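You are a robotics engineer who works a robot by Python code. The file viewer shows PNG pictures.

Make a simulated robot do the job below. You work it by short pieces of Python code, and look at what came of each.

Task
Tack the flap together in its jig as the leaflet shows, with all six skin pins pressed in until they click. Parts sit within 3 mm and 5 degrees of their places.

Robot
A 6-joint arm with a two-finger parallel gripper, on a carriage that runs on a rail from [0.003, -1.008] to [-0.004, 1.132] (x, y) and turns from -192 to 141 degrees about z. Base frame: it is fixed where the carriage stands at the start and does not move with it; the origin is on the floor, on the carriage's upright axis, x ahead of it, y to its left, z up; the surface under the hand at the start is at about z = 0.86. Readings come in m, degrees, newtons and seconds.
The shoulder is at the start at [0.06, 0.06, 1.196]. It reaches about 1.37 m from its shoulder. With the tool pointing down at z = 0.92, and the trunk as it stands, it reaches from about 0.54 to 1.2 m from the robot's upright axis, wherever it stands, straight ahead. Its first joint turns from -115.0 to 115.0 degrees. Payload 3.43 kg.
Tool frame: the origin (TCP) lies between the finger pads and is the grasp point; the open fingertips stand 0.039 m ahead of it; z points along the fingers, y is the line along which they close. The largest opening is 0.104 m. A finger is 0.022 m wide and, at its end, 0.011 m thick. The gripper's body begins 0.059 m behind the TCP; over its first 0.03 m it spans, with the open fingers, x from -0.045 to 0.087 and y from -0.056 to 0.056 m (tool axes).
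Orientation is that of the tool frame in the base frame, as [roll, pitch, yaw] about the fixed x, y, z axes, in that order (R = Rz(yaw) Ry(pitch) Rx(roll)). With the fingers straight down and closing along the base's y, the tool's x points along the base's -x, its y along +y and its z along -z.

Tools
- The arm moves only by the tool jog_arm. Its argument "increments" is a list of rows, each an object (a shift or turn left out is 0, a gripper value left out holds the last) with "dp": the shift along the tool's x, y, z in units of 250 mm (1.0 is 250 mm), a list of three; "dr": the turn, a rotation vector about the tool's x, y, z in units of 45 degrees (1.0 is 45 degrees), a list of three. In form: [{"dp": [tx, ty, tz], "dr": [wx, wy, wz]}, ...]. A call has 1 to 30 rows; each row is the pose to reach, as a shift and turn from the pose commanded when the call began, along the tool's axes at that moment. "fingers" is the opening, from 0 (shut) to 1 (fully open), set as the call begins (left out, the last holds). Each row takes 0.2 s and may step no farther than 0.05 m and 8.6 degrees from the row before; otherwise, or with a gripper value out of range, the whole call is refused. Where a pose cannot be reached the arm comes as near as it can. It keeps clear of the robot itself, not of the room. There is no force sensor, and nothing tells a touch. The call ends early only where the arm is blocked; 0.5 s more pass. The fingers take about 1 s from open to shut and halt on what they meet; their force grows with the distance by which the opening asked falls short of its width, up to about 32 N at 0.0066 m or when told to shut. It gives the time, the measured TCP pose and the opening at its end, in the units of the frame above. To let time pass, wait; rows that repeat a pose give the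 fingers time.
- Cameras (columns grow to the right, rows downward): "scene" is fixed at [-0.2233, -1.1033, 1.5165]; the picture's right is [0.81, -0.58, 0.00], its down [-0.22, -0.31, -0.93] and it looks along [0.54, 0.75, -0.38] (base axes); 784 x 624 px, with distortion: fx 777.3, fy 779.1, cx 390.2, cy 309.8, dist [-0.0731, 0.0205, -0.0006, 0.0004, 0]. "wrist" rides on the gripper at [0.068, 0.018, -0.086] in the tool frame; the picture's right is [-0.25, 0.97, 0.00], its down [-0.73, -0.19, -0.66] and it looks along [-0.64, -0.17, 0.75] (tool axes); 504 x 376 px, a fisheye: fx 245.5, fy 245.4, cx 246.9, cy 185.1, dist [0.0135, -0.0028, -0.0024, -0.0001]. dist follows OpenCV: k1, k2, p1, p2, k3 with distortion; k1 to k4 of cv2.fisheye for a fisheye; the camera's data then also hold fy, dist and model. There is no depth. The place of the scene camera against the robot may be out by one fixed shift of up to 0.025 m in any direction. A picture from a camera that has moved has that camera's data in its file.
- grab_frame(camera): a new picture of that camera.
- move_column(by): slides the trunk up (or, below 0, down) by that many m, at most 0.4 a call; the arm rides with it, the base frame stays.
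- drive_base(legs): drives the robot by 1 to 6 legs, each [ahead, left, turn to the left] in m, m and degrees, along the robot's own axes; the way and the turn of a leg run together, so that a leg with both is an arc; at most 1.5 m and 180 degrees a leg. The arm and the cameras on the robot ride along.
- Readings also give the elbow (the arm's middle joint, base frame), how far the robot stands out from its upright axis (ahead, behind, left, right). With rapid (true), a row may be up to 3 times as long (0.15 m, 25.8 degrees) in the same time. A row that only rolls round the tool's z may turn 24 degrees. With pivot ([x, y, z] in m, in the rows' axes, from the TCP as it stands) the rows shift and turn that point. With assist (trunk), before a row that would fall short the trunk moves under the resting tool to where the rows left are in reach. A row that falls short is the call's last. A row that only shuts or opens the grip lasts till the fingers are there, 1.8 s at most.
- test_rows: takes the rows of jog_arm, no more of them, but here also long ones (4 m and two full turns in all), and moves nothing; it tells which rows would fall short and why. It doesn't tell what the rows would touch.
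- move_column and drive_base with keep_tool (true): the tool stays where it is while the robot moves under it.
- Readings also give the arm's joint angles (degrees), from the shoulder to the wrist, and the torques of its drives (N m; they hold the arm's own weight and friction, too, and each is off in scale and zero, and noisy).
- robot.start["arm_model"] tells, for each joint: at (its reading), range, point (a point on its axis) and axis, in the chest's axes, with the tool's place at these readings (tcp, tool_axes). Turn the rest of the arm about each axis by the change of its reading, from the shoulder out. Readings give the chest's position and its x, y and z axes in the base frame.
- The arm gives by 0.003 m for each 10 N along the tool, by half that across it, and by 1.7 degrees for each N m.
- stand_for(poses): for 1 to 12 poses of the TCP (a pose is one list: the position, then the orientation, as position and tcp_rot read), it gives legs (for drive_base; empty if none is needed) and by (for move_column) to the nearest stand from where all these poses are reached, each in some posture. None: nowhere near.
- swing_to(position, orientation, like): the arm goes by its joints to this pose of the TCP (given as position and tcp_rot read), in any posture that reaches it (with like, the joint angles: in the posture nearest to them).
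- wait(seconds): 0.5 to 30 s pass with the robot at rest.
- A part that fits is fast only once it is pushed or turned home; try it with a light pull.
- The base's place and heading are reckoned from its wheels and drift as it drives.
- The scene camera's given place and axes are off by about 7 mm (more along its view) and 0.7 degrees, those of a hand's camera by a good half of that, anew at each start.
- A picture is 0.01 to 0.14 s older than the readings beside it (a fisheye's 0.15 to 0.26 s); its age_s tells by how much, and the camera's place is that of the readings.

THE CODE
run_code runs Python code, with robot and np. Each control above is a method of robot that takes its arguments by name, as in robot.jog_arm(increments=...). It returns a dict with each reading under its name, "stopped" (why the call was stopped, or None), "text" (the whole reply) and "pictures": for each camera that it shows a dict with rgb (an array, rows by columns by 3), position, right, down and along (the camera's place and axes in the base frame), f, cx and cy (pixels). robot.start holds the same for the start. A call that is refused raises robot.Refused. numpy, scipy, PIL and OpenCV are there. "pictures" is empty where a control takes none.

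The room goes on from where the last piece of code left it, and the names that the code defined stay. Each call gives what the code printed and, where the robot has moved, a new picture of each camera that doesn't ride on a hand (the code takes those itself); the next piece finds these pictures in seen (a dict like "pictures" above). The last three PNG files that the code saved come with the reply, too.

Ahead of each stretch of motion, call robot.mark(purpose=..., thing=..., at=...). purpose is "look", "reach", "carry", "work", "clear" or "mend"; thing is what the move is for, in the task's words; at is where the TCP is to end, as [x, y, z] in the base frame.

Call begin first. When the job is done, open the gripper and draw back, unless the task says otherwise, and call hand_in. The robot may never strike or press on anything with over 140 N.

Request:
begin()

```text
The code runs in /workdir/runs/start0.
clock: 0.0
position: [0.3918, 0.0155, 1.3154]
tcp_rot: [-180.0, -0.2, 173.0]
gripper_width: 0.1041
joint angles: [7.6, -0.4, 0.0, 146.7, -0.1, 34.0, -0.5]
joint torques: [0.92, -13.89, 0.51, -10.64, 0.02, -0.1, -0.06]
elbow: [0.1016, 0.0566, 1.8865]
trunk travel left (down, up): [-0.811, 0.179]
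robot x, y, heading: [-0.0049, 0.0594, 0.1]
stands out: [0.457, 0.283, 1.303, 1.298]
chest position: [-0.0008, 0.0603, 1.1959]
chest axes: [[1.0, 0.0, 0.0], [0.0, 1.0, 0.0], [0.0, 0.0, 1.0]]
at 0 s; pictures: scene
```

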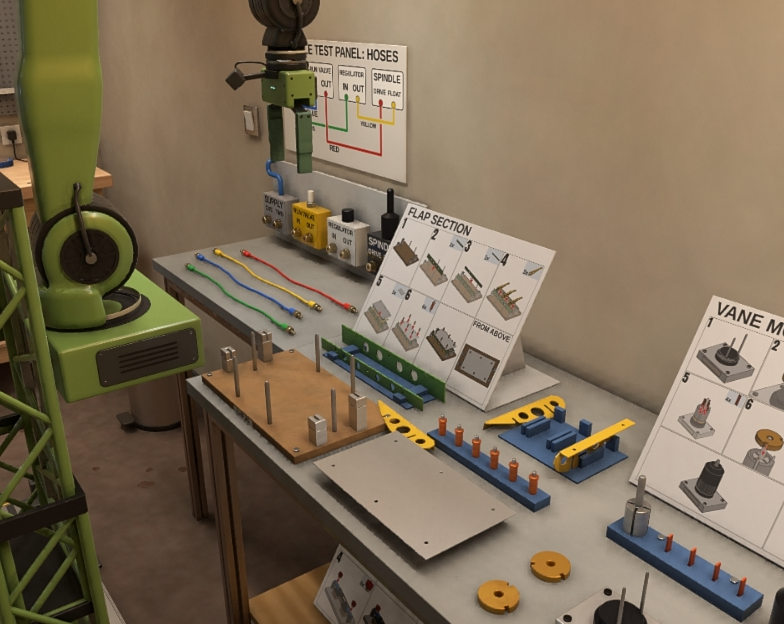

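```python
import cv2, json
from PIL import Image
print(robot.start.keys())
print({k:v for k,v in robot.start.items() if k not in('pictures','text')})
s=robot.grab_frame(camera='scene')
w=robot.grab_frame(camera='wrist')
print(s['text']); print(w['text'])
S=s['pictures']['scene']; W=w['pictures']['wrist']
print({k:v for k,v in S.items() if k!='rgb'})
print({k:v for k,v in W.items() if k!='rgb'})
def crop(img,box,sc,name):
    x0,y0,x1,y1=box
    c=cv2.resize(img[y0:y1,x0:x1],None,fx=sc,fy=sc,interpolation=cv2.INTER_CUBIC)
    Image.fromarray(c).save(name)
crop(S['rgb'],(340,190,570,420),5,'leaf.png')
crop(S['rgb'],(180,300,660,570),3,'parts.png')
crop(W['rgb'],(0,0,504,376),2,'w.png')
```

```text
dict_keys(['stopped', 'text', 'clock', 'position', 'tcp_rot', 'gripper_width', 'joint angles', 'joint torques', 'elbow', 'trunk travel left (down, up)', 'robot x, y, heading', 'stands out', 'chest position', 'chest axes', 'pictures', 'arm_model'])
{'stopped': None, 'clock': 0.0, 'position': [0.3918, 0.0155, 1.3154], 'tcp_rot': [-180.0, -0.2, 173.0], 'gripper_width': 0.1041, 'joint angles': [7.6, -0.4, 0.0, 146.7, -0.1, 34.0, -0.5], 'joint torques': [0.92, -13.89, 0.51, -10.64, 0.02, -0.1, -0.06], 'elbow': [0.1016, 0.0566, 1.8865], 'trunk travel left (down, up)': [-0.811, 0.179], 'robot x, y, heading': [-0.0049, 0.0594, 0.1], 'stands out': [0.457, 0.283, 1.303, 1.298], 'chest position': [-0.0008, 0.0603, 1.1959], 'chest axes': [[1.0, 0.0, 0.0], [0.0, 1.0, 0.0], [0.0, 0.0, 1.0]], 'arm_model': {'at': [7.58, -0.41, 0.0, 146.68, -0.14, 34.0, -0.45], 'range': [[-112.0, 112.0], [-18.0, 155.0], [0.0, 0.0], [2.0, 147.0], [-164.0, 164.0], [-115.0, 115.0], [-172.0, 172.0]], 'point': [[0.06, 0.0, -0.1], [0.06, 0.0, 0.0], [0.0585, 0.0002, 0.207], [0.1011, -0.0055, 0.6903], [0.2204, -0.0213,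 0.5937], [0.3926, -0.0442, 0.3335], [0.3922, -0.0443, 0.2635]], 'axis': [[0.0, 0.0, -1.0], [0.1319, 0.9913, 0.0], [0.0, 0.0, 0.0], [0.1319, 0.9913, 0.0], [0.5504, -0.0732, -0.8317], [0.1298, 0.9915, -0.0014], [-0.0049, -0.0007, -1.0]], 'slides': [False, False, False, False, False, False, False], 'tcp': [0.3915, -0.0444, 0.119], 'tool_axes': [[-0.9925, 0.122, 0.0048], [0.122, 0.9925, -0.0013], [-0.0049, -0.0007, -1.0]]}}
taken
taken
{'position': array([-0.2233, -1.1033,  1.5165]), 'right': array([ 0.8138, -0.5812,  0.    ]), 'down': array([-0.2208, -0.3092, -0.925 ]), 'along': array([ 0.5376,  0.7527, -0.38  ]), 'f': 777.3, 'cx': 390.2, 'cy': 309.8, 'fy': 779.1, 'dist': array([-0.0731,  0.0205, -0.0006,  0.0004,  0.    ]), 'model': 'radial', 'age_s': 0.039}
{'position': array([0.3271, 0.0415, 1.4022]), 'right': array([ 0.3692,  0.9294, -0.0024]), 'down': array([ 0.7035, -0.2777,  0.6542]), 'along': array([ 0.6073, -0.2432, -0.7563]), 'f': 245.5, 'cx': 246.9, 'cy': 185.1, 'fy': 245.4, 'dist': array([ 0.0135, -0.0028, -0.0024, -0.0001]), 'model': 'fisheye', 'age_s': 0.176}
at 0 s; pictures: leaf.png, parts.png, w.png
```

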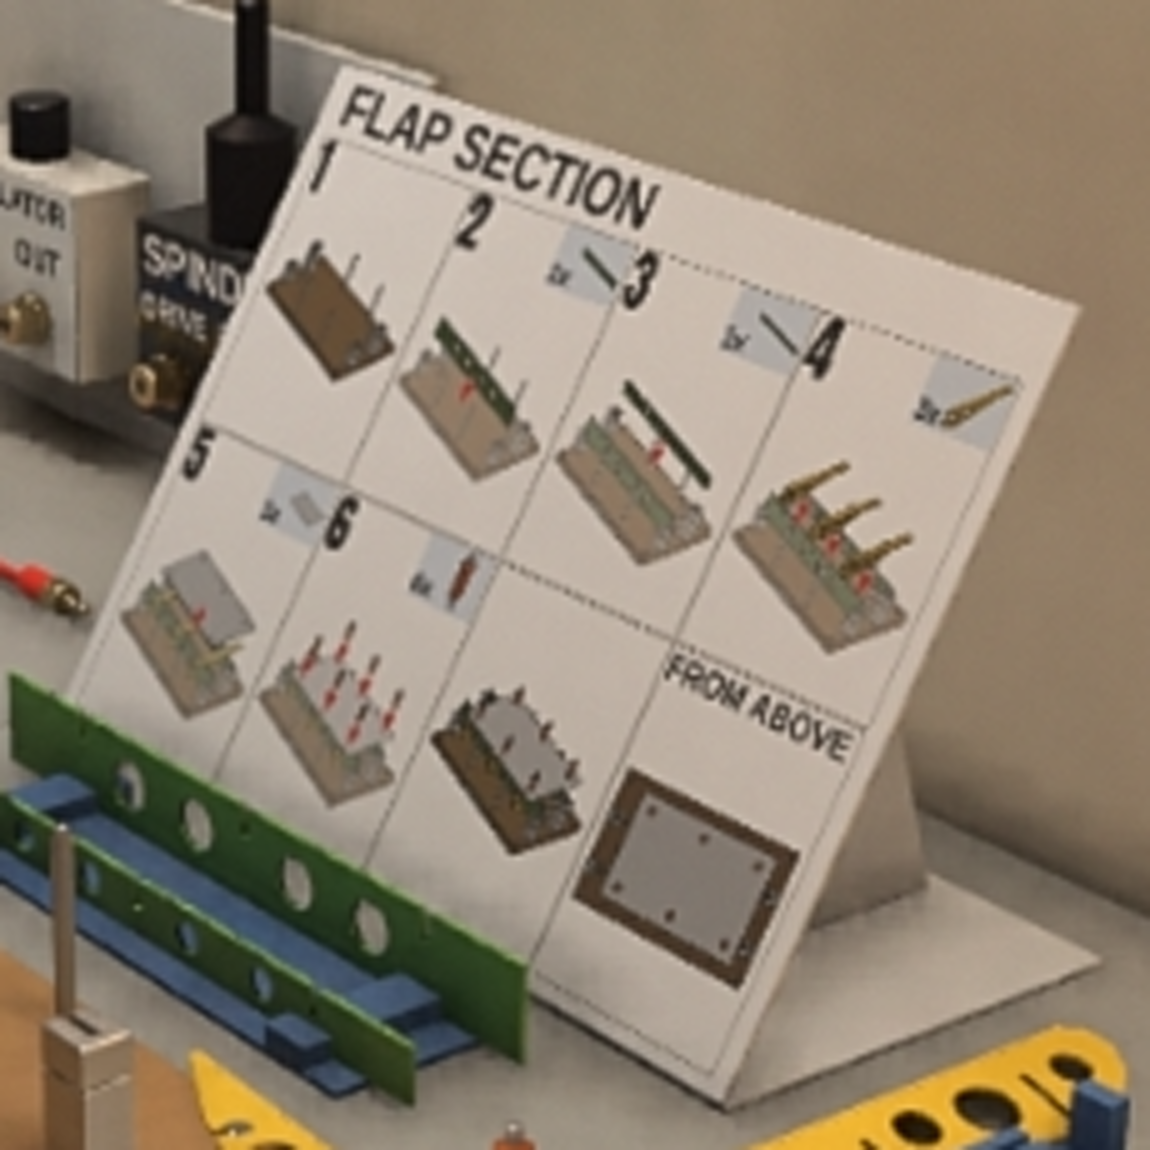

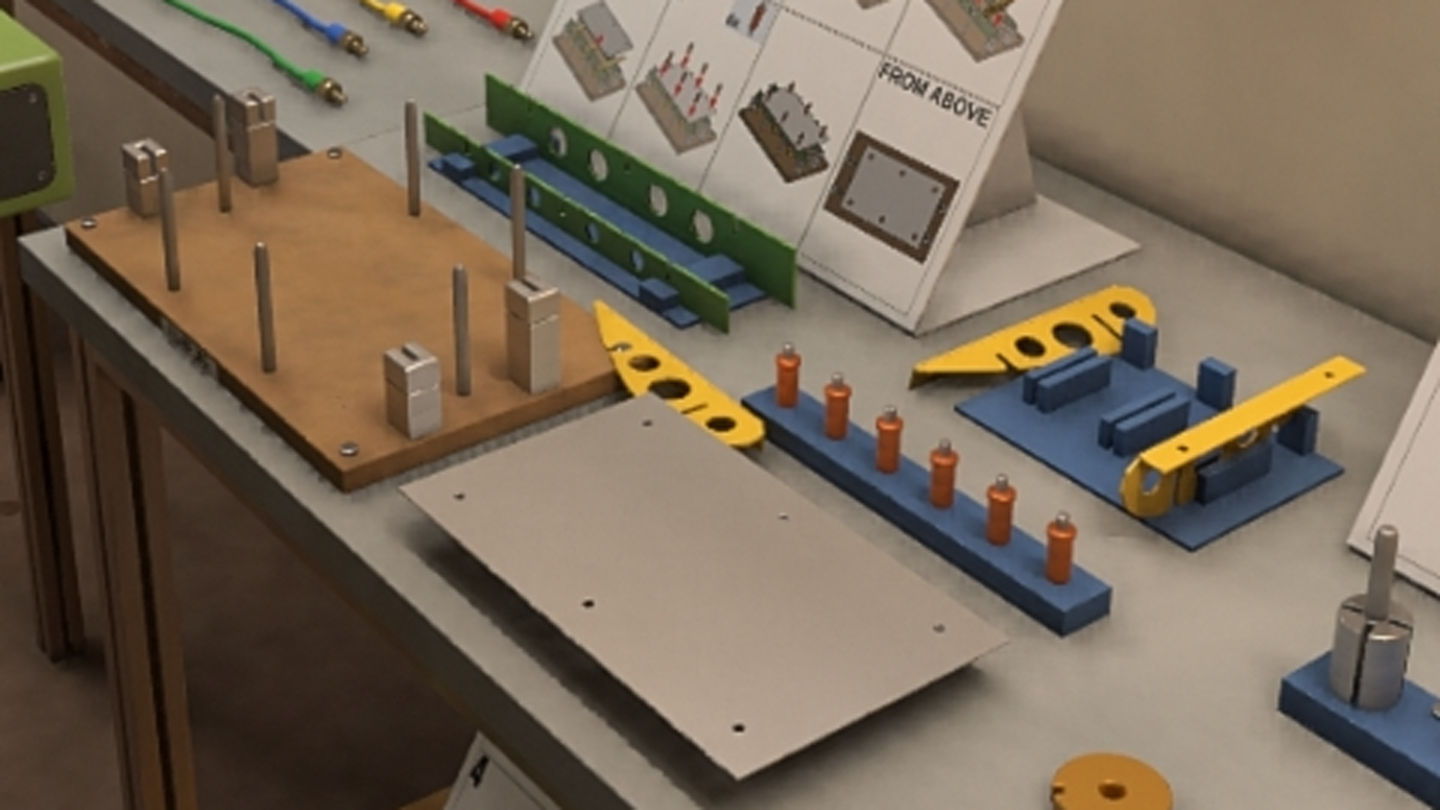

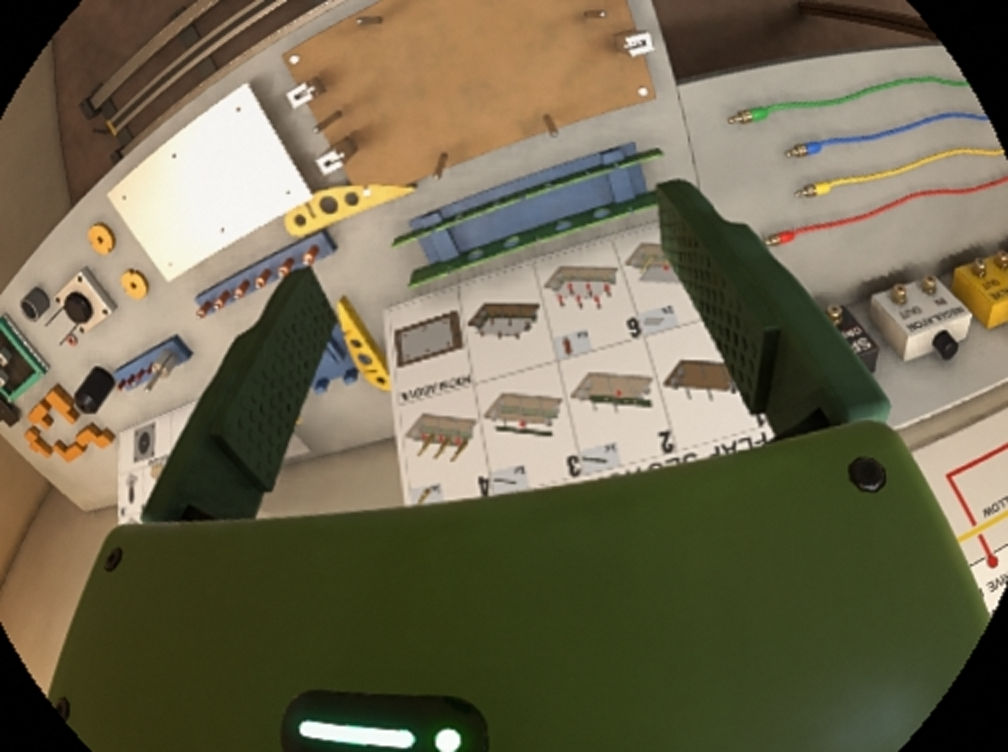

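```python
from scipy.spatial.transform import Rotation as Rot
from scipy.optimize import least_squares
def camR(c): return np.stack([c['right'],c['down'],c['along']],1)  # cam->base
def orthoR(c):
    U,_,Vt=np.linalg.svd(camR(c)); return U@Vt
def proj(c,P):
    P=np.atleast_2d(np.array(P,float)); q=(P-c['position'])@orthoR(c)
    d=c['dist']
    if c['model']=='fisheye':
        r=np.hypot(q[:,0],q[:,1]); th=np.arctan2(r,q[:,2])
        td=th*(1+d[0]*th**2+d[1]*th**4+d[2]*th**6+d[3]*th**8)
        s=td/np.maximum(r,1e-12); x=q[:,0]*s; y=q[:,1]*s
    else:
        a=q[:,0]/q[:,2]; b=q[:,1]/q[:,2]; r2=a*a+b*b
        k=1+d[0]*r2+d[1]*r2**2+d[4]*r2**3
        x=a*k+2*d[2]*a*b+d[3]*(r2+2*a*a); y=b*k+d[2]*(r2+2*b*b)+2*d[3]*a*b
    return np.stack([c['f']*x+c['cx'],c['fy']*y+c['cy']],1)
def rays(c,uv):
    uv=np.atleast_2d(np.array(uv,float)); x=(uv[:,0]-c['cx'])/c['f']; y=(uv[:,1]-c['cy'])/c['fy']; d=c['dist']
    if c['model']=='fisheye':
        td=np.hypot(x,y); th=td.copy()
        for i in range(20):
            th=td/(1+d[0]*th**2+d[1]*th**4+d[2]*th**6+d[3]*th**8)
        s=np.sin(th)/np.maximum(td,1e-12); q=np.stack([x*s,y*s,np.cos(th)],1)
    else:
        a=x.copy();b=y.copy()
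        for i in range(20):
            r2=a*a+b*b;k=1+d[0]*r2+d[1]*r2**2+d[4]*r2**3
            a=(x-2*d[2]*a*b-d[3]*(r2+2*a*a))/k; b=(y-d[2]*(r2+2*b*b)-2*d[3]*a*b)/k
        q=np.stack([a,b,np.ones_like(a)],1); q/=np.linalg.norm(q,axis=1,keepdims=True)
    return q@orthoR(c).T
def onz(c,uv,z):
    r=rays(c,uv); t=(z-c['position'][2])/r[:,2]; return c['position']+r*t[:,None]
def tri(obs):
    A=np.zeros((3,3));b=np.zeros(3)
    for c,uv in obs:
        r=rays(c,uv)[0];M=np.eye(3)-np.outer(r,r);A+=M;b+=M@c['position']
    P=np.linalg.solve(A,b)
    return P,[np.round(proj(c,P)[0]-np.array(uv),1) for c,uv in obs]
np.set_printoptions(precision=4,suppress=True,linewidth=150)
def gcrop(img,box,sc,name,step=10,marks=None,gamma=1.0):
    x0,y0,x1,y1=box
    x0=max(x0,0);y0=max(y0,0);x1=min(x1,img.shape[1]);y1=min(y1,img.shape[0])
    im=img[y0:y1,x0:x1]
    if gamma!=1.0: im=(255*(im/255.)**gamma).astype(np.uint8)
    c=cv2.resize(im,None,fx=sc,fy=sc,interpolation=cv2.INTER_CUBIC).copy()
    for x in range((x0//step+1)*step,x1,step):
        X=int((x-x0+0.5)*sc); cv2.line(c,(X,0),(X,8),(255,255,0),1); cv2.putText(c,str(x),(X-12,20),0,0.38,(0,255,255),1)
        for y in range((y0//step+1)*step,y1,step):
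            cv2.circle(c,(X,int((y-y0+0.5)*sc)),1,(0,255,255),-1)
    for y in range((y0//step+1)*step,y1,step):
        Y=int((y-y0+0.5)*sc); cv2.line(c,(0,Y),(8,Y),(255,255,0),1); cv2.putText(c,str(y),(10,Y+4),0,0.38,(0,255,255),1)
    if marks is not None:
        for u,v in marks:
            cv2.drawMarker(c,(int((u-x0+0.5)*sc),int((v-y0+0.5)*sc)),(255,0,255),cv2.MARKER_CROSS,9,1)
    if name: Image.fromarray(c).save(name)
    return c
s2=robot.grab_frame(camera='scene')['pictures']['scene']
print(np.abs(s2['rgb'].astype(int)-S['rgb']).mean())
src=np.float32([[407.5,203],[556,251],[485,411],[337,345]])
dst=np.float32([[0,0],[1400,0],[1400,1100],[0,1100]])
H=cv2.getPerspectiveTransform(src,dst)
Image.fromarray(cv2.warpPerspective(S['rgb'],H,(1400,1100),flags=cv2.INTER_CUBIC)).save('leafr.png')
gcrop(S['rgb'],(190,315,420,480),6,'jig.png')
gcrop(S['rgb'],(365,380,645,520),5,'ribs.png')
```

```text
0.8080902232687946
at 0 s; pictures: leafr.png, jig.png, ribs.png
```

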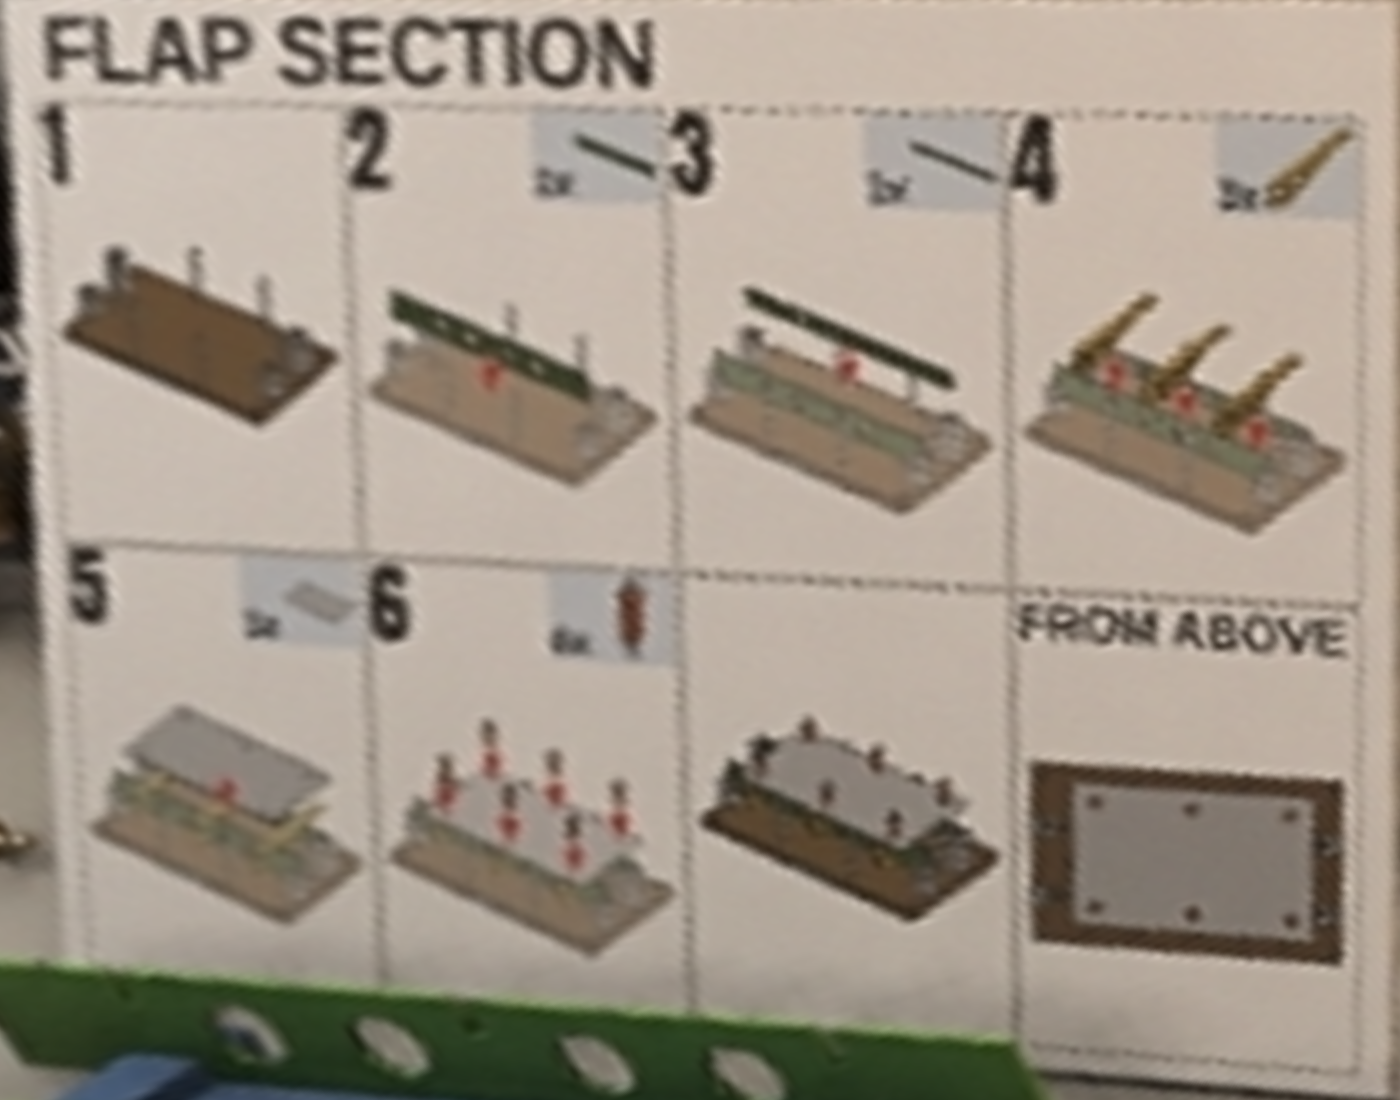

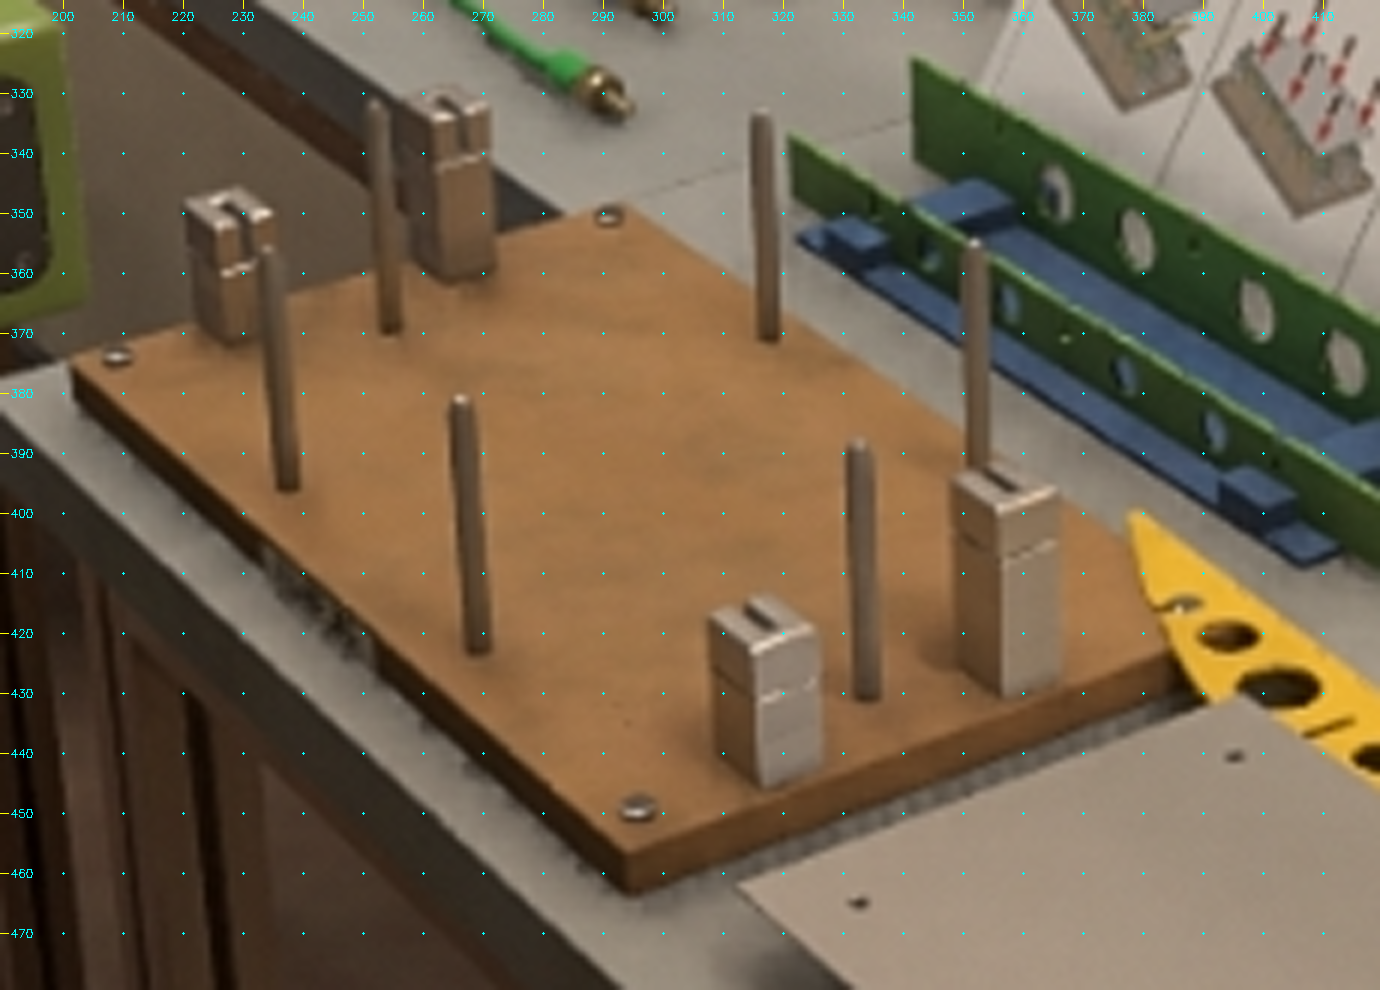

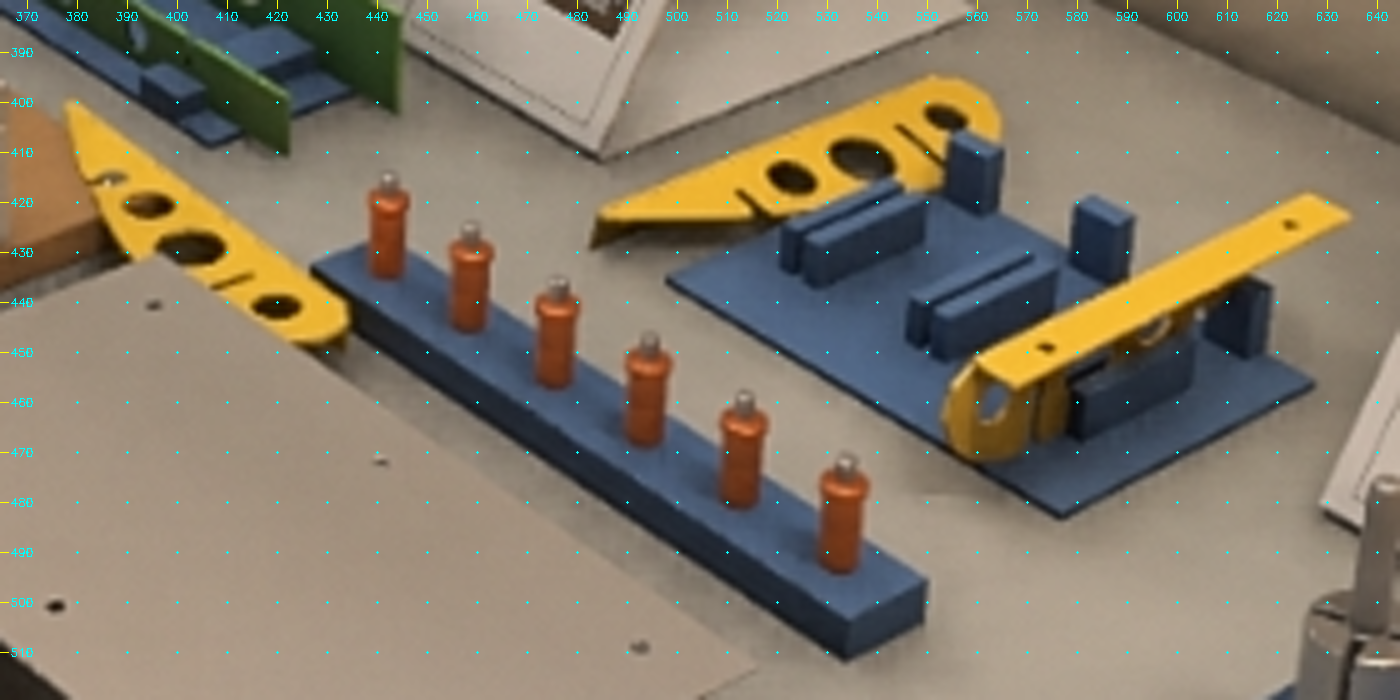

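```python
def grab(cam,n=8):
    acc=None
    for i in range(n):
        c=robot.grab_frame(camera=cam)['pictures'][cam]
        acc=c['rgb'].astype(float) if acc is None else acc+c['rgb']
    c=dict(c); c['rgb']=np.clip(acc/n+0.5,0,255).astype(np.uint8); return c
S0=grab('scene',12); W0=grab('wrist',12)
print(robot.grab_frame(camera='wrist').keys())
gcrop(W0['rgb'],(130,0,350,150),6,'w1.png')
gcrop(W0['rgb'],(40,30,230,215),6,'w2.png')
gcrop(S0['rgb'],(310,310,460,425),9,'spars.png')
```

```text
dict_keys(['stopped', 'text', 'taken', 'pictures'])
at 0 s; pictures: w1.png, w2.png, spars.png
```

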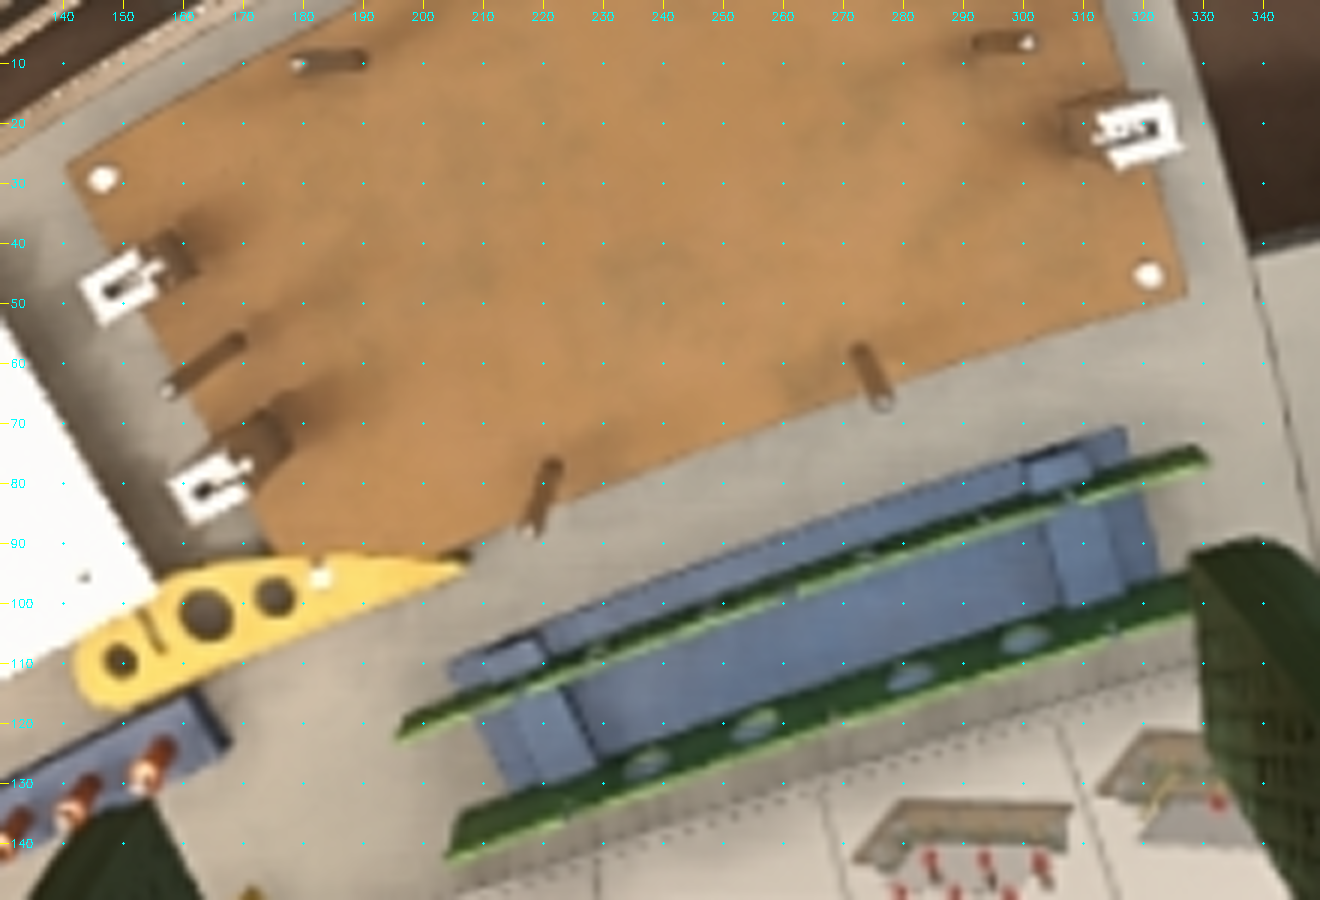

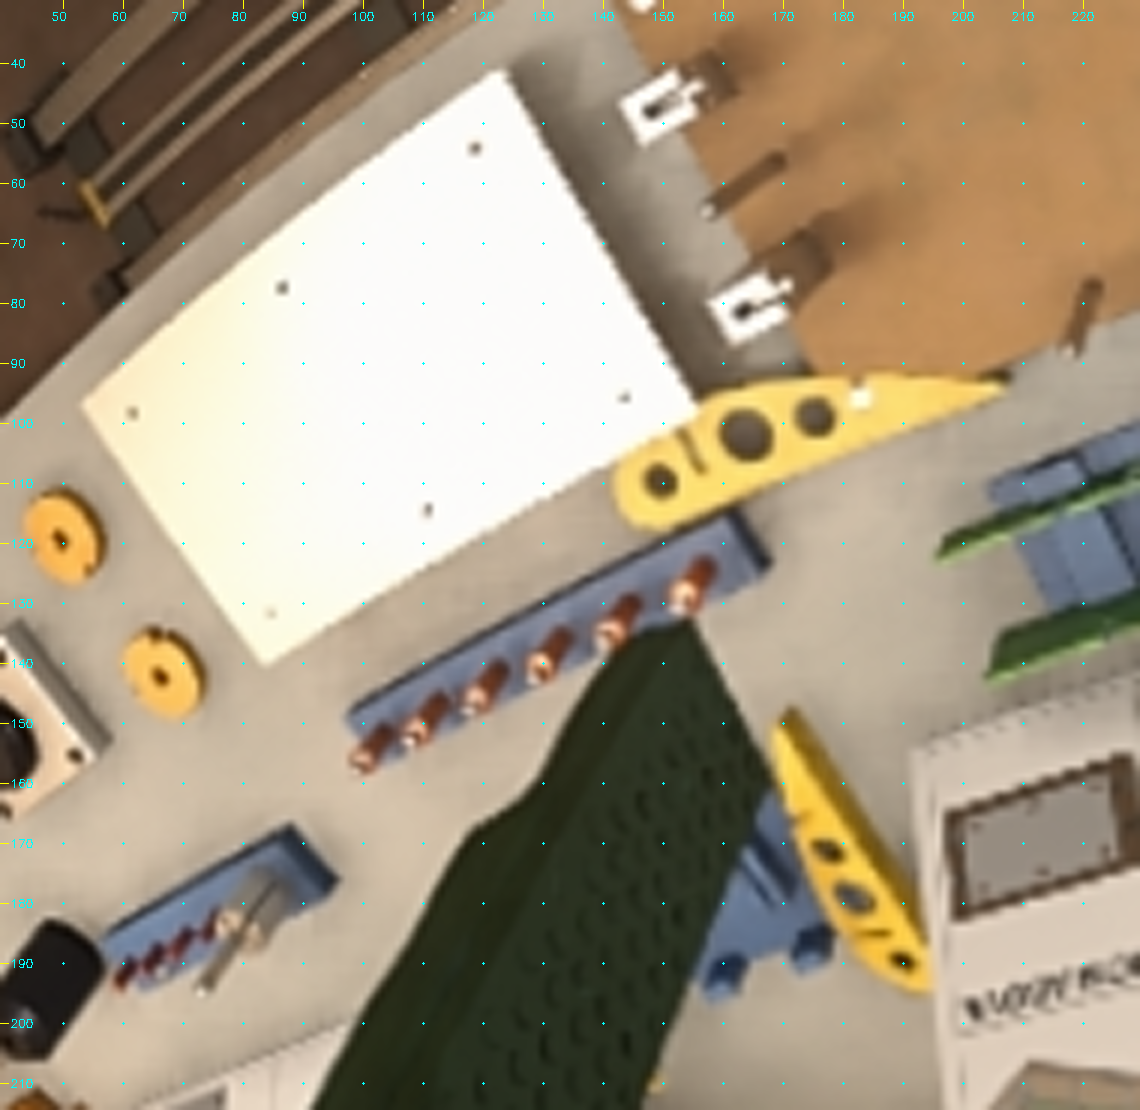

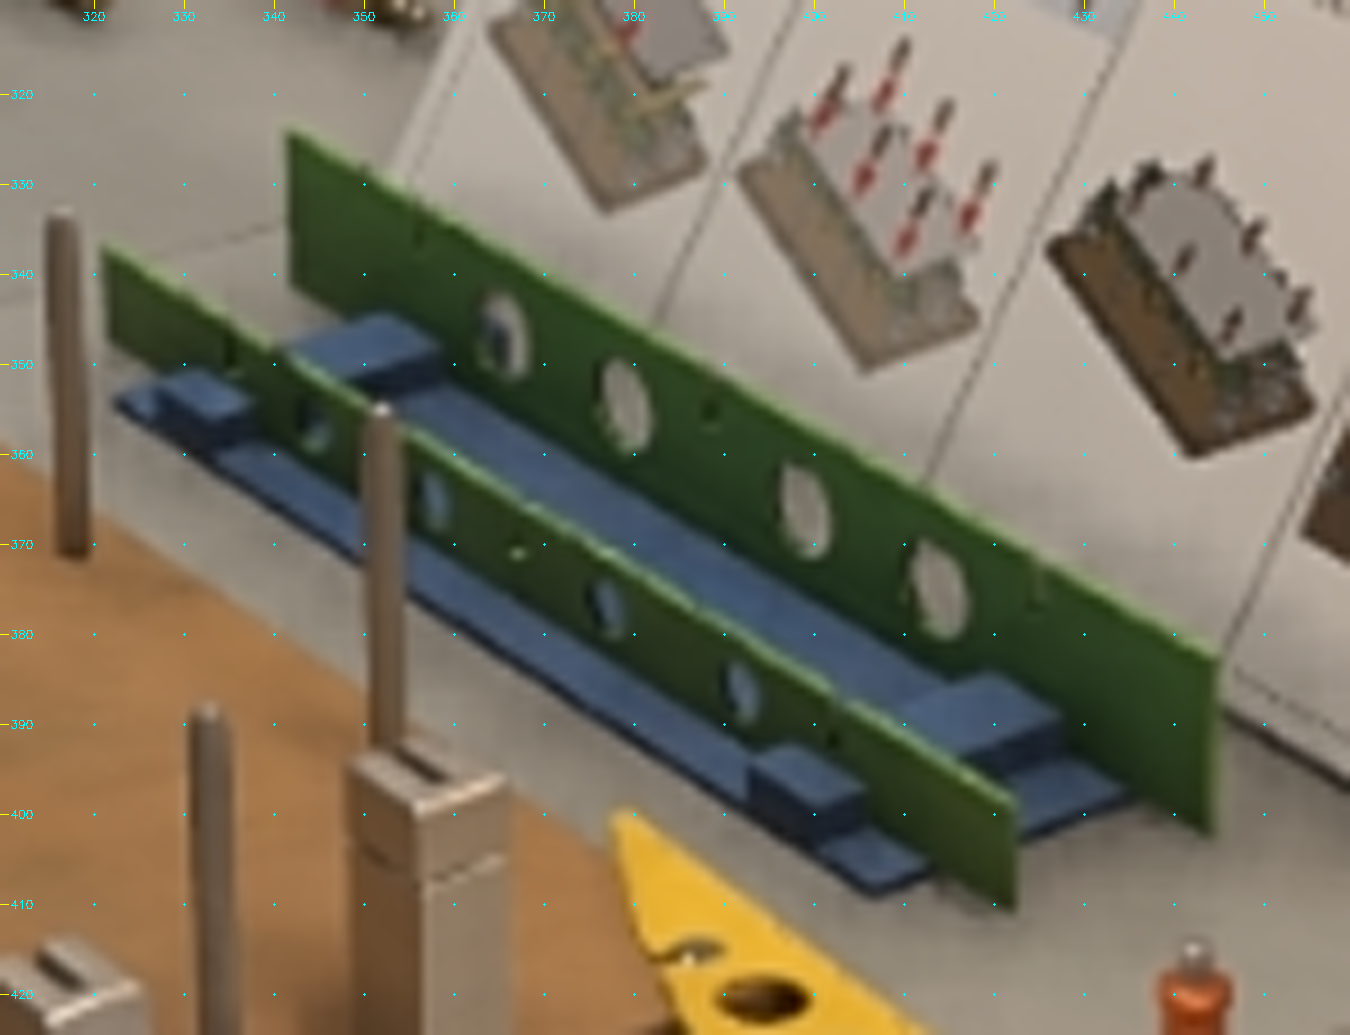

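```python
corr={'screwNR':((295.7,449.3),(146.5,29.2)),'screwFL':((290.8,350.2),(321,45.3)),
'rodFRt':((266.2,381),(179,10.2)),'rodFRb':((269,423),(189.8,9.5)),
'rodRt':((332.7,388.5),(157.5,64.7)),'rodRb':((334,430.5),(169.5,56.2)),
'rodBRt':((352,355),(217.8,88)),'rodBLt':((316.5,333.5),(276.7,66.8)),'rodBLb':((317.6,371),(272.5,57.3)),
'rodLt':((251.8,331.3),(300.8,6.5)),'rodLb':((254.5,369.7),(292.3,6.8)),
'sk1':((332.7,465),(118.7,54.2)),'sk2':((395.2,440.6),(143.7,95.8)),'sk3':((375.7,500.8),(86.5,77.4)),'sk4':((440.8,472),(110.8,114.5)),'sk5':((426,542.5),(61.6,98.3)),'sk6':((492.6,509),(84.5,131.5)),
'skc1':((312.5,462),(123.3,40.8)),'skc3':((426,559.5),(52.8,97)),'skc4':((516,513.5),(83.8,140.5)),
'shortL':((321,336.7),(331,76.5)),'shortR':((422,398.5),(195.5,122.5)),'tallR':((444.8,382.7),(203.8,142.3)),
'pin1':((442.2,415),(153.3,129)),'pin6':((533.8,471.5),(99.7,156.5)),
'ribA_h1':((419.8,441),(149.5,109.7)),'ribA_h2':((402.5,429),(163.8,102)),'ribA_h3':((394,420.5),(175.3,99)),
'ribB_h1':((553.8,403),(190,189.7)),'ribB_h2':((536.8,411.3),(181.5,179.3)),'ribB_h3':((523,415),(177.5,171.3)),
'postTR':((357,395.5),(164.3,80.7)),'postSR':((316.5,417.5),(149.5,47.3)),'postTL':((264,332),(319.5,21.5)),
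'jigNRc':((294,456),(140.3,27)),'jigFLc':((293.5,348.3),(327.5,48.5)),'leafc':((485,411.5),(191.5,154))}
for k,(a,b) in corr.items():
    P,e=tri([(S0,a),(W0,b)]); print(k,P,e)
```

```text
screwNR [ 0.266  -0.1709  0.8523] [array([ 3. , -0.5]), array([-0.1, -2.1])]
screwFL [0.4474 0.1689 0.8443] [array([ 3.9, -0.7]), array([ 0.4, -3.4])]
rodFRt [ 0.272  -0.0691  0.9273] [array([ 3. , -0.3]), array([-0. , -2.5])]
rodFRb [ 0.273  -0.0667  0.8468] [array([ 3. , -0.3]), array([ 0. , -2.2])]
rodRt [ 0.3474 -0.1554  0.9292] [array([ 3.5, -1. ]), array([-0.1, -2.9])]
rodRb [ 0.3478 -0.1537  0.8502] [array([ 3.2, -0.9]), array([-0. , -2.3])]
rodBRt [ 0.4427 -0.0672  0.9286] [array([ 3.8, -1.5]), array([ 0. , -3.6])]
rodBLt [0.4442 0.0555 0.9243] [array([ 4.2, -1.2]), array([ 0.2, -4.1])]
rodBLb [0.4417 0.0554 0.846 ] [array([ 3.4, -0.9]), array([ 0.2, -3. ])]
rodLt [0.348  0.1368 0.9219] [array([ 3.1, -0.1]), array([ 0.4, -3. ])]
rodLb [0.3473 0.1347 0.8422] [array([ 3.4, -0.2]), array([ 0.3, -2.8])]
sk1 [ 0.282  -0.2555  0.8633] [array([ 3. , -0.7]), array([-0.1, -1.9])]
sk2 [ 0.4005 -0.2535  0.8637] [array([ 3.7, -1.6]), array([-0.1, -2.6])]
sk3 [ 0.2821 -0.3675  0.8654] [array([ 2.7, -0.9]), array([-0.1, -1.5])]
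sk4 [ 0.4003 -0.3654  0.8662] [array([ 2.9, -1.5]), array([-0.1, -1.8])]
sk5 [ 0.2829 -0.4789  0.8667] [array([ 2.5, -1. ]), array([-0.1, -1.2])]
sk6 [ 0.4002 -0.4771  0.8678] [array([ 2.8, -1.6]), array([-0.1, -1.6])]
skc1 [ 0.2615 -0.2295  0.862 ] [array([ 2.5, -0.5]), array([-0.1, -1.6])]
skc3 [ 0.2624 -0.5049  0.867 ] [array([ 2.4, -1. ]), array([-0.1, -1.1])]
skc4 [ 0.421  -0.5019  0.8667] [array([ 3.2, -2. ]), array([-0.1, -1.8])]
shortL [0.521  0.1702 0.856 ] [array([ 4.3, -1.4]), array([ 0.4, -3.9])]
shortR [ 0.5181 -0.1701  0.8648] [array([ 3.3, -1.8]), array([-0. , -2.7])]
tallR [ 0.5686 -0.1701  0.8809] [array([ 3.3, -2.2]), array([-0. , -2.8])]
pin1 [ 0.4824 -0.2664  0.8884] [array([ 2.7, -1.6]), array([-0., -2.])]
pin6 [ 0.4836 -0.4681  0.8899] [array([ 1.7, -1.2]), array([-0. , -1.1])]
ribA_h1 [ 0.4405 -0.265   0.8546] [array([ 3.6, -1.8]), array([-0.1, -2.5])]
ribA_h2 [ 0.4394 -0.22    0.8549] [array([ 3.5, -1.6]), array([-0. , -2.6])]
ribA_h3 [ 0.4448 -0.1896  0.8548] [array([ 3.7, -1.7]), array([-0. , -2.8])]
ribB_h1 [ 0.7119 -0.2986  0.8533] [array([ 3.3, -3.1]), array([-0. , -2.6])]
ribB_h2 [ 0.6667 -0.3019  0.8531] [array([ 3.5, -3. ]), array([-0. , -2.7])]
ribB_h3 [ 0.6372 -0.2977  0.8531] [array([ 3.3, -2.7]), array([-0. , -2.5])]
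postTR [ 0.3858 -0.1675  0.9102] [array([ 3.5, -1.3]), array([-0. , -2.9])]
postSR [ 0.3079 -0.1675  0.8943] [array([ 3.1, -0.7]), array([-0.1, -2.3])]
postTL [0.388  0.1674 0.8994] [array([ 3.2, -0.3]), array([ 0.4, -2.9])]
jigNRc [ 0.2546 -0.1827  0.8501] [array([ 2.2, -0.3]), array([-0.1, -1.4])]
jigFLc [0.4602 0.1825 0.8398] [array([ 3.6, -0.7]), array([ 0.4, -3.1])]
leafc [ 0.6073 -0.2358  0.8409] [array([ 3.4, -2.4]), array([-0. , -2.6])]
at 0 s; pictures: none, as the robot has not moved
```

```python
def adj(c,d):
    c2=dict(c); R=Rot.from_rotvec(d[3:6]).as_matrix()@orthoR(c)
    c2['position']=c['position']+d[:3]; c2['right'],c2['down'],c2['along']=R.T; return c2
keys=list(corr)
P0=np.array([tri([(S0,corr[k][0]),(W0,corr[k][1])])[0] for k in keys])
lv=[['rodFRb','rodRb','rodBLb','rodLb','jigNRc','jigFLc'],['sk1','sk2','sk3','sk4','sk5','sk6'],['rodFRt','rodRt','rodBRt','rodBLt','rodLt'],['shortL','shortR'],['postTR','postTL']]
def res(x):
    s=adj(S0,x[:6]); w=adj(W0,x[6:12]); P=x[12:].reshape(-1,3)
    r=[(proj(s,P)-np.array([corr[k][0] for k in keys])).ravel()/0.5,(proj(w,P)-np.array([corr[k][1] for k in keys])).ravel()/0.5,
       x[:3]/0.015,x[3:6]/0.008,x[6:9]/0.003,x[9:12]/0.005]
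    for g in lv:
        z=P[[keys.index(k) for k in g],2]; r.append((z-z.mean())/0.001)
    return np.concatenate(r)
o=least_squares(res,np.r_[np.zeros(12),P0.ravel()])
print(o.x[:12],o.cost)
for k,p in zip(keys,o.x[12:].reshape(-1,3)): print(k,p)
Sc=adj(S0,o.x[:6]); Wc=adj(W0,o.x[6:12])
print(robot.stand_for(poses=[[0.57,0,0.92,180,0,90],[0.308,0,0.95,180,0,90],[0.62,-0.44,0.92,180,0,180],[0.297,0.112,1.0,180,0,135],[0.48,-0.46,0.92,180,0,135]]))
```

```text
[-0.0008  0.0005 -0.0012  0.0109 -0.0046 -0.0097  0.     -0.      0.     -0.0015  0.0011  0.0039] 13.965064220916636
screwNR [ 0.2715 -0.169   0.8652]
screwFL [0.4485 0.1609 0.8655]
rodFRt [ 0.2778 -0.0687  0.9415]
rodFRb [ 0.2784 -0.0668  0.8625]
rodRt [ 0.3521 -0.154   0.9411]
rodRb [ 0.3525 -0.1525  0.863 ]
rodBRt [ 0.4462 -0.0676  0.9414]
rodBLt [0.4465 0.0519 0.941 ]
rodBLb [0.4444 0.0519 0.8631]
rodLt [0.3515 0.1298 0.9417]
rodLb [0.3508 0.1281 0.863 ]
sk1 [ 0.2873 -0.2529  0.8744]
sk2 [ 0.4044 -0.2516  0.8742]
sk3 [ 0.2873 -0.3643  0.8745]
sk4 [ 0.4048 -0.363   0.8746]
sk5 [ 0.2876 -0.4757  0.8743]
sk6 [ 0.4044 -0.4746  0.8746]
skc1 [ 0.2673 -0.227   0.8736]
skc3 [ 0.2672 -0.5015  0.8743]
skc4 [ 0.4247 -0.4995  0.8732]
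shortL [0.5211 0.1627 0.8757]
shortR [ 0.5217 -0.1696  0.8756]
tallR [ 0.5723 -0.17    0.891 ]
pin1 [ 0.4868 -0.2653  0.8979]
pin6 [ 0.4886 -0.4669  0.897 ]
ribA_h1 [ 0.4444 -0.2633  0.8646]
ribA_h2 [ 0.4433 -0.2186  0.8657]
ribA_h3 [ 0.4485 -0.1885  0.8661]
ribB_h1 [ 0.7162 -0.2984  0.8604]
ribB_h2 [ 0.6706 -0.3014  0.8604]
ribB_h3 [ 0.6411 -0.2972  0.861 ]
postTR [ 0.3902 -0.1662  0.9215]
postSR [ 0.3131 -0.1657  0.9066]
postTL [0.3902 0.1586 0.9211]
jigNRc [ 0.2608 -0.1808  0.8629]
jigFLc [0.4607 0.1733 0.8624]
leafc [ 0.6109 -0.2353  0.8501]
{'stopped': None, 'text': 'legs: None\nby: None', 'legs': None, 'by': None, 'pictures': {}}
at 0 s; pictures: scene
```

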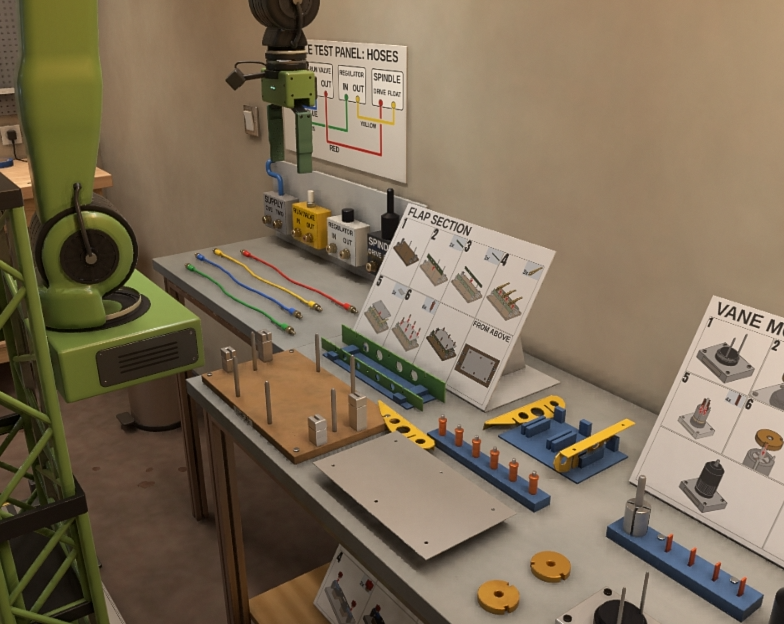

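```python
AM=robot.start['arm_model']
JI=[0,1,3,4,5,6]
def fk(q,chest,head=0.,full=False):
    T=np.eye(4); pts=[]
    for j in range(7):
        p=np.array(AM['point'][j]); pts.append((T@np.r_[p,1])[:3])
        if j==2: continue
        a=np.array(AM['axis'][j]); a=a/np.linalg.norm(a)
        R=Rot.from_rotvec(a*np.radians(q[j]-AM['at'][j])).as_matrix()
        M=np.eye(4);M[:3,:3]=R;M[:3,3]=p-R@p; T=T@M
    Rc=Rot.from_euler('z',head,degrees=True).as_matrix()
    U,_,Vt=np.linalg.svd(np.array(AM['tool_axes']).T)
    p=Rc@(T@np.r_[AM['tcp'],1])[:3]+chest; R=Rc@T[:3,:3]@(U@Vt)
    if full: return p,R,np.array(pts)@Rc.T+chest
    return p,R
def E(r,p,y): return Rot.from_euler('xyz',[r,p,y],degrees=True).as_matrix()
def eul(R): return Rot.from_matrix(R).as_euler('xyz',degrees=True)
def ik(p,R,chest,q0,head=0.):
    lo=np.array([AM['range'][j][0] for j in JI]);hi=np.array([AM['range'][j][1] for j in JI])
    def f(x):
        q=np.zeros(7);q[JI]=x;pp,RR=fk(q,chest,head)
        return np.r_[pp-p,0.3*Rot.from_matrix(RR@R.T).as_rotvec()]
    o=least_squares(f,np.clip(np.array(q0,float)[JI],lo+.01,hi-.01),bounds=(lo,hi));q=np.zeros(7);q[JI]=o.x
    return np.round(q,1),round(float(np.linalg.norm(o.fun)),4)
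print(fk(robot.start['joint angles'],np.array(robot.start['chest position'])))
tests={'tall':(0.572,0,0.92,90),'tallpl':(0.313,0,0.95,90),'rack':(0.62,-0.44,0.92,180),'pinL':(0.30,0.11,1.0,135),'pin6':(0.488,-0.467,0.92,135),'ribL':(0.35,0.11,0.97,180)}
for Y,Z in[(0.5,1.196),(0.52,1.28),(0.55,1.196)]:
    print(Y,Z)
    for k,t in tests.items(): print(' ',k,ik(np.array(t[:3]),E(180,0,t[3]),np.array([0,Y,Z]),[50,30,0,120,0,30,0]))
for ks in(['tall','tallpl'],['tall','tallpl','ribL'],['tall','tallpl','ribL','rack'],['pinL','pin6']):
    print(ks,robot.stand_for(poses=[[*tests[k][:3],180,0,tests[k][3]] for k in ks])['text'])
```

```text
(array([0.3905, 0.0159, 1.3147]), array([[-0.9925,  0.1221, -0.0054],
       [ 0.1221,  0.9925, -0.0002],
       [ 0.0053, -0.0009, -1.    ]]))
0.5 1.196
  tall (array([ 44.3,  52.8,   0. , 115.6,  -0. ,  11.6,  45.7]), 0.0)
  tallpl (array([ 63.2,  47.7,   0. , 135.7,   0.1,  -3.4,  26.8]), 0.0)
  rack (array([ 59.2,  74.6,   0. ,  46.9,   0. ,  58.6, -59.2]), 0.0)
  pinL (array([ 58.4,  42.2,   0. , 147. ,   0. ,  -8.1, -13.4]), 0.0099)
  pin6 (array([ 66.1,  70.6,   0. ,  57.3,   0. ,  52. , -21.1]), 0.0)
  ribL (array([ 53.4,  45.6,   0. , 145.1,   0. , -10.7, -53.4]), 0.0)
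0.52 1.28
  tall (array([ 45.4,  60.1,   0. , 112.1,  -0. ,   7.8,  44.6]), 0.0)
  tallpl (array([ 64.1,  56.1,   0. , 132.2,   0. ,  -8.3,  25.9]), 0.0)
  rack (array([ 59.7,  82.4,   0. ,  37.6,   0. ,  59.9, -59.7]), 0.0)
  pinL (array([ 59.7,  52.2,   0. , 145.9,   0. , -18.1, -14.7]), 0.0)
  pin6 (array([ 66.6,  77.8,   0. ,  50.1,   0. ,  52.1, -21.6]), 0.0)
  ribL (array([ 54.7,  55. ,   0. , 141.9,   0. , -16.9, -54.7]), 0.0)
0.55 1.196
  tall (array([ 47. ,  53.8,   0. , 110.7,  -0. ,  15.4,  43. ]), 0.0)
  tallpl (array([ 65.3,  48. ,   0. , 130.1,  -0.1,   1.9,  24.8]), 0.0)
  rack (array([ 60.5,  81.8,   0. ,  28.4,   0. ,  69.9, -60.5]), 0.0)
  pinL (array([ 61.4,  42.1,   0. , 143.1,   0. ,  -5.2, -16.4]), 0.0)
  pin6 (array([ 67.2,  75.8,   0. ,  43.7,   0. ,  60.5, -22.2]), 0.0)
  ribL (array([ 56.6,  45.5,   0. , 140. ,   0. ,  -5.4, -56.7]), 0.0)
['tall', 'tallpl'] legs: [[-0.0005, 0.15, 0.0], [0.0, 0.0, -30.0]]
by: -0.4
['tall', 'tallpl', 'ribL'] legs: [[-0.0012, 0.378, 0.0], [0.0, 0.0, 30.0]]
by: 0.1
['tall', 'tallpl', 'ribL', 'rack'] legs: None
by: None
['pinL', 'pin6'] legs: [[0.0012, -0.372, 0.0], [0.0, 0.0, -15.0]]
by: 0.1
at 0 s; pictures: scene
```

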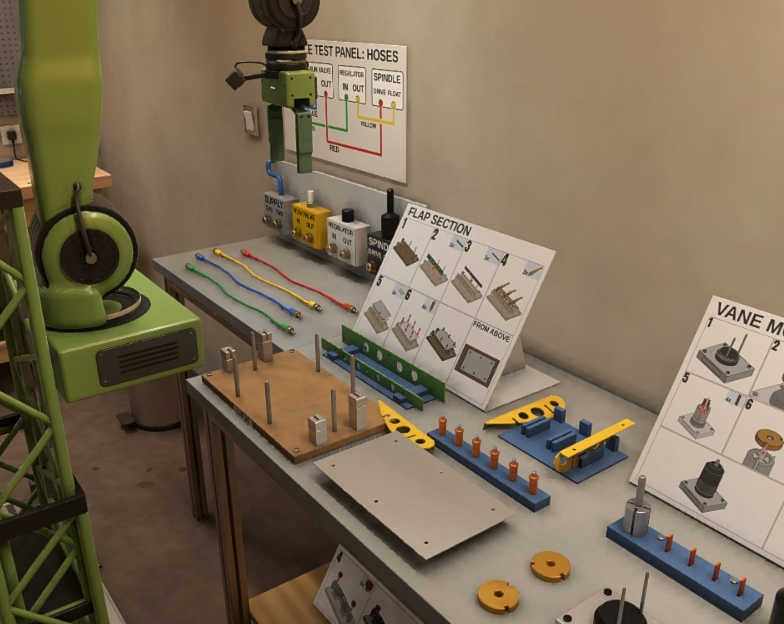

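```python
V={}
last=robot.start
def pose(r=None):
    r=r or last
    return np.array(r['position']),E(*r['tcp_rot'])
def snap(name,n=8):
    c=grab('wrist',n); c['tp'],c['tR']=pose(); c['gw']=last['gripper_width']; V[name]=c
    return c
def show(r):
    print('t',r['clock'],'p',r['position'],'rot',r['tcp_rot'],'w',r['gripper_width'],'q',r['joint angles'],'tau',r['joint torques'],'chest',r['chest position'],'stop',r['stopped'])
W0['tp'],W0['tR']=pose(); W0['gw']=0.1041; V['v0']=W0
robot.mark(purpose='reach',thing='tall spar',at=[0.572,0.0,0.915])
last=robot.drive_base(legs=[[0,0.485,0]],keep_tool=True); show(last); print(last['text'])
c=snap('v1'); print(c['position'],c['along'])
gcrop(c['rgb'],(130,0,350,150),6,'w1.png')
```

```text
t 2.4 p [0.3923, 0.0154, 1.3154] rot [-180.0, -0.2, 173.1] w 0.1041 q [19.3, 0.9, 0.0, 145.1, -0.2, 34.2, -12.1] tau [0.76, -14.96, 0.07, -11.05, 0.18, 0.01, -0.01] chest [0.0003, 0.1318, 1.1952] stop None
clock: 2.4
position: [0.3923, 0.0154, 1.3154]
tcp_rot: [-180.0, -0.2, 173.1]
gripper_width: 0.1041
joint angles: [19.3, 0.9, 0.0, 145.1, -0.2, 34.2, -12.1]
joint torques: [0.76, -14.96, 0.07, -11.05, 0.18, 0.01, -0.01]
elbow: [0.1147, 0.1117, 1.8852]
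trunk travel left (down, up): [-0.811, 0.179]
robot x, y, heading: [-0.0025, 0.1338, 0.2]
stands out: [0.464, 0.283, 1.231, 1.369]
chest position: [0.0003, 0.1318, 1.1952]
chest axes: [[1.0, 0.0019, 0.0], [-0.0019, 1.0, 0.0001], [0.0, -0.0001, 1.0]]
cut short: leg 1
[0.3276 0.0412 1.4022] [ 0.6078 -0.2419 -0.7563]
at 2 s; pictures: scene, w1.png
```

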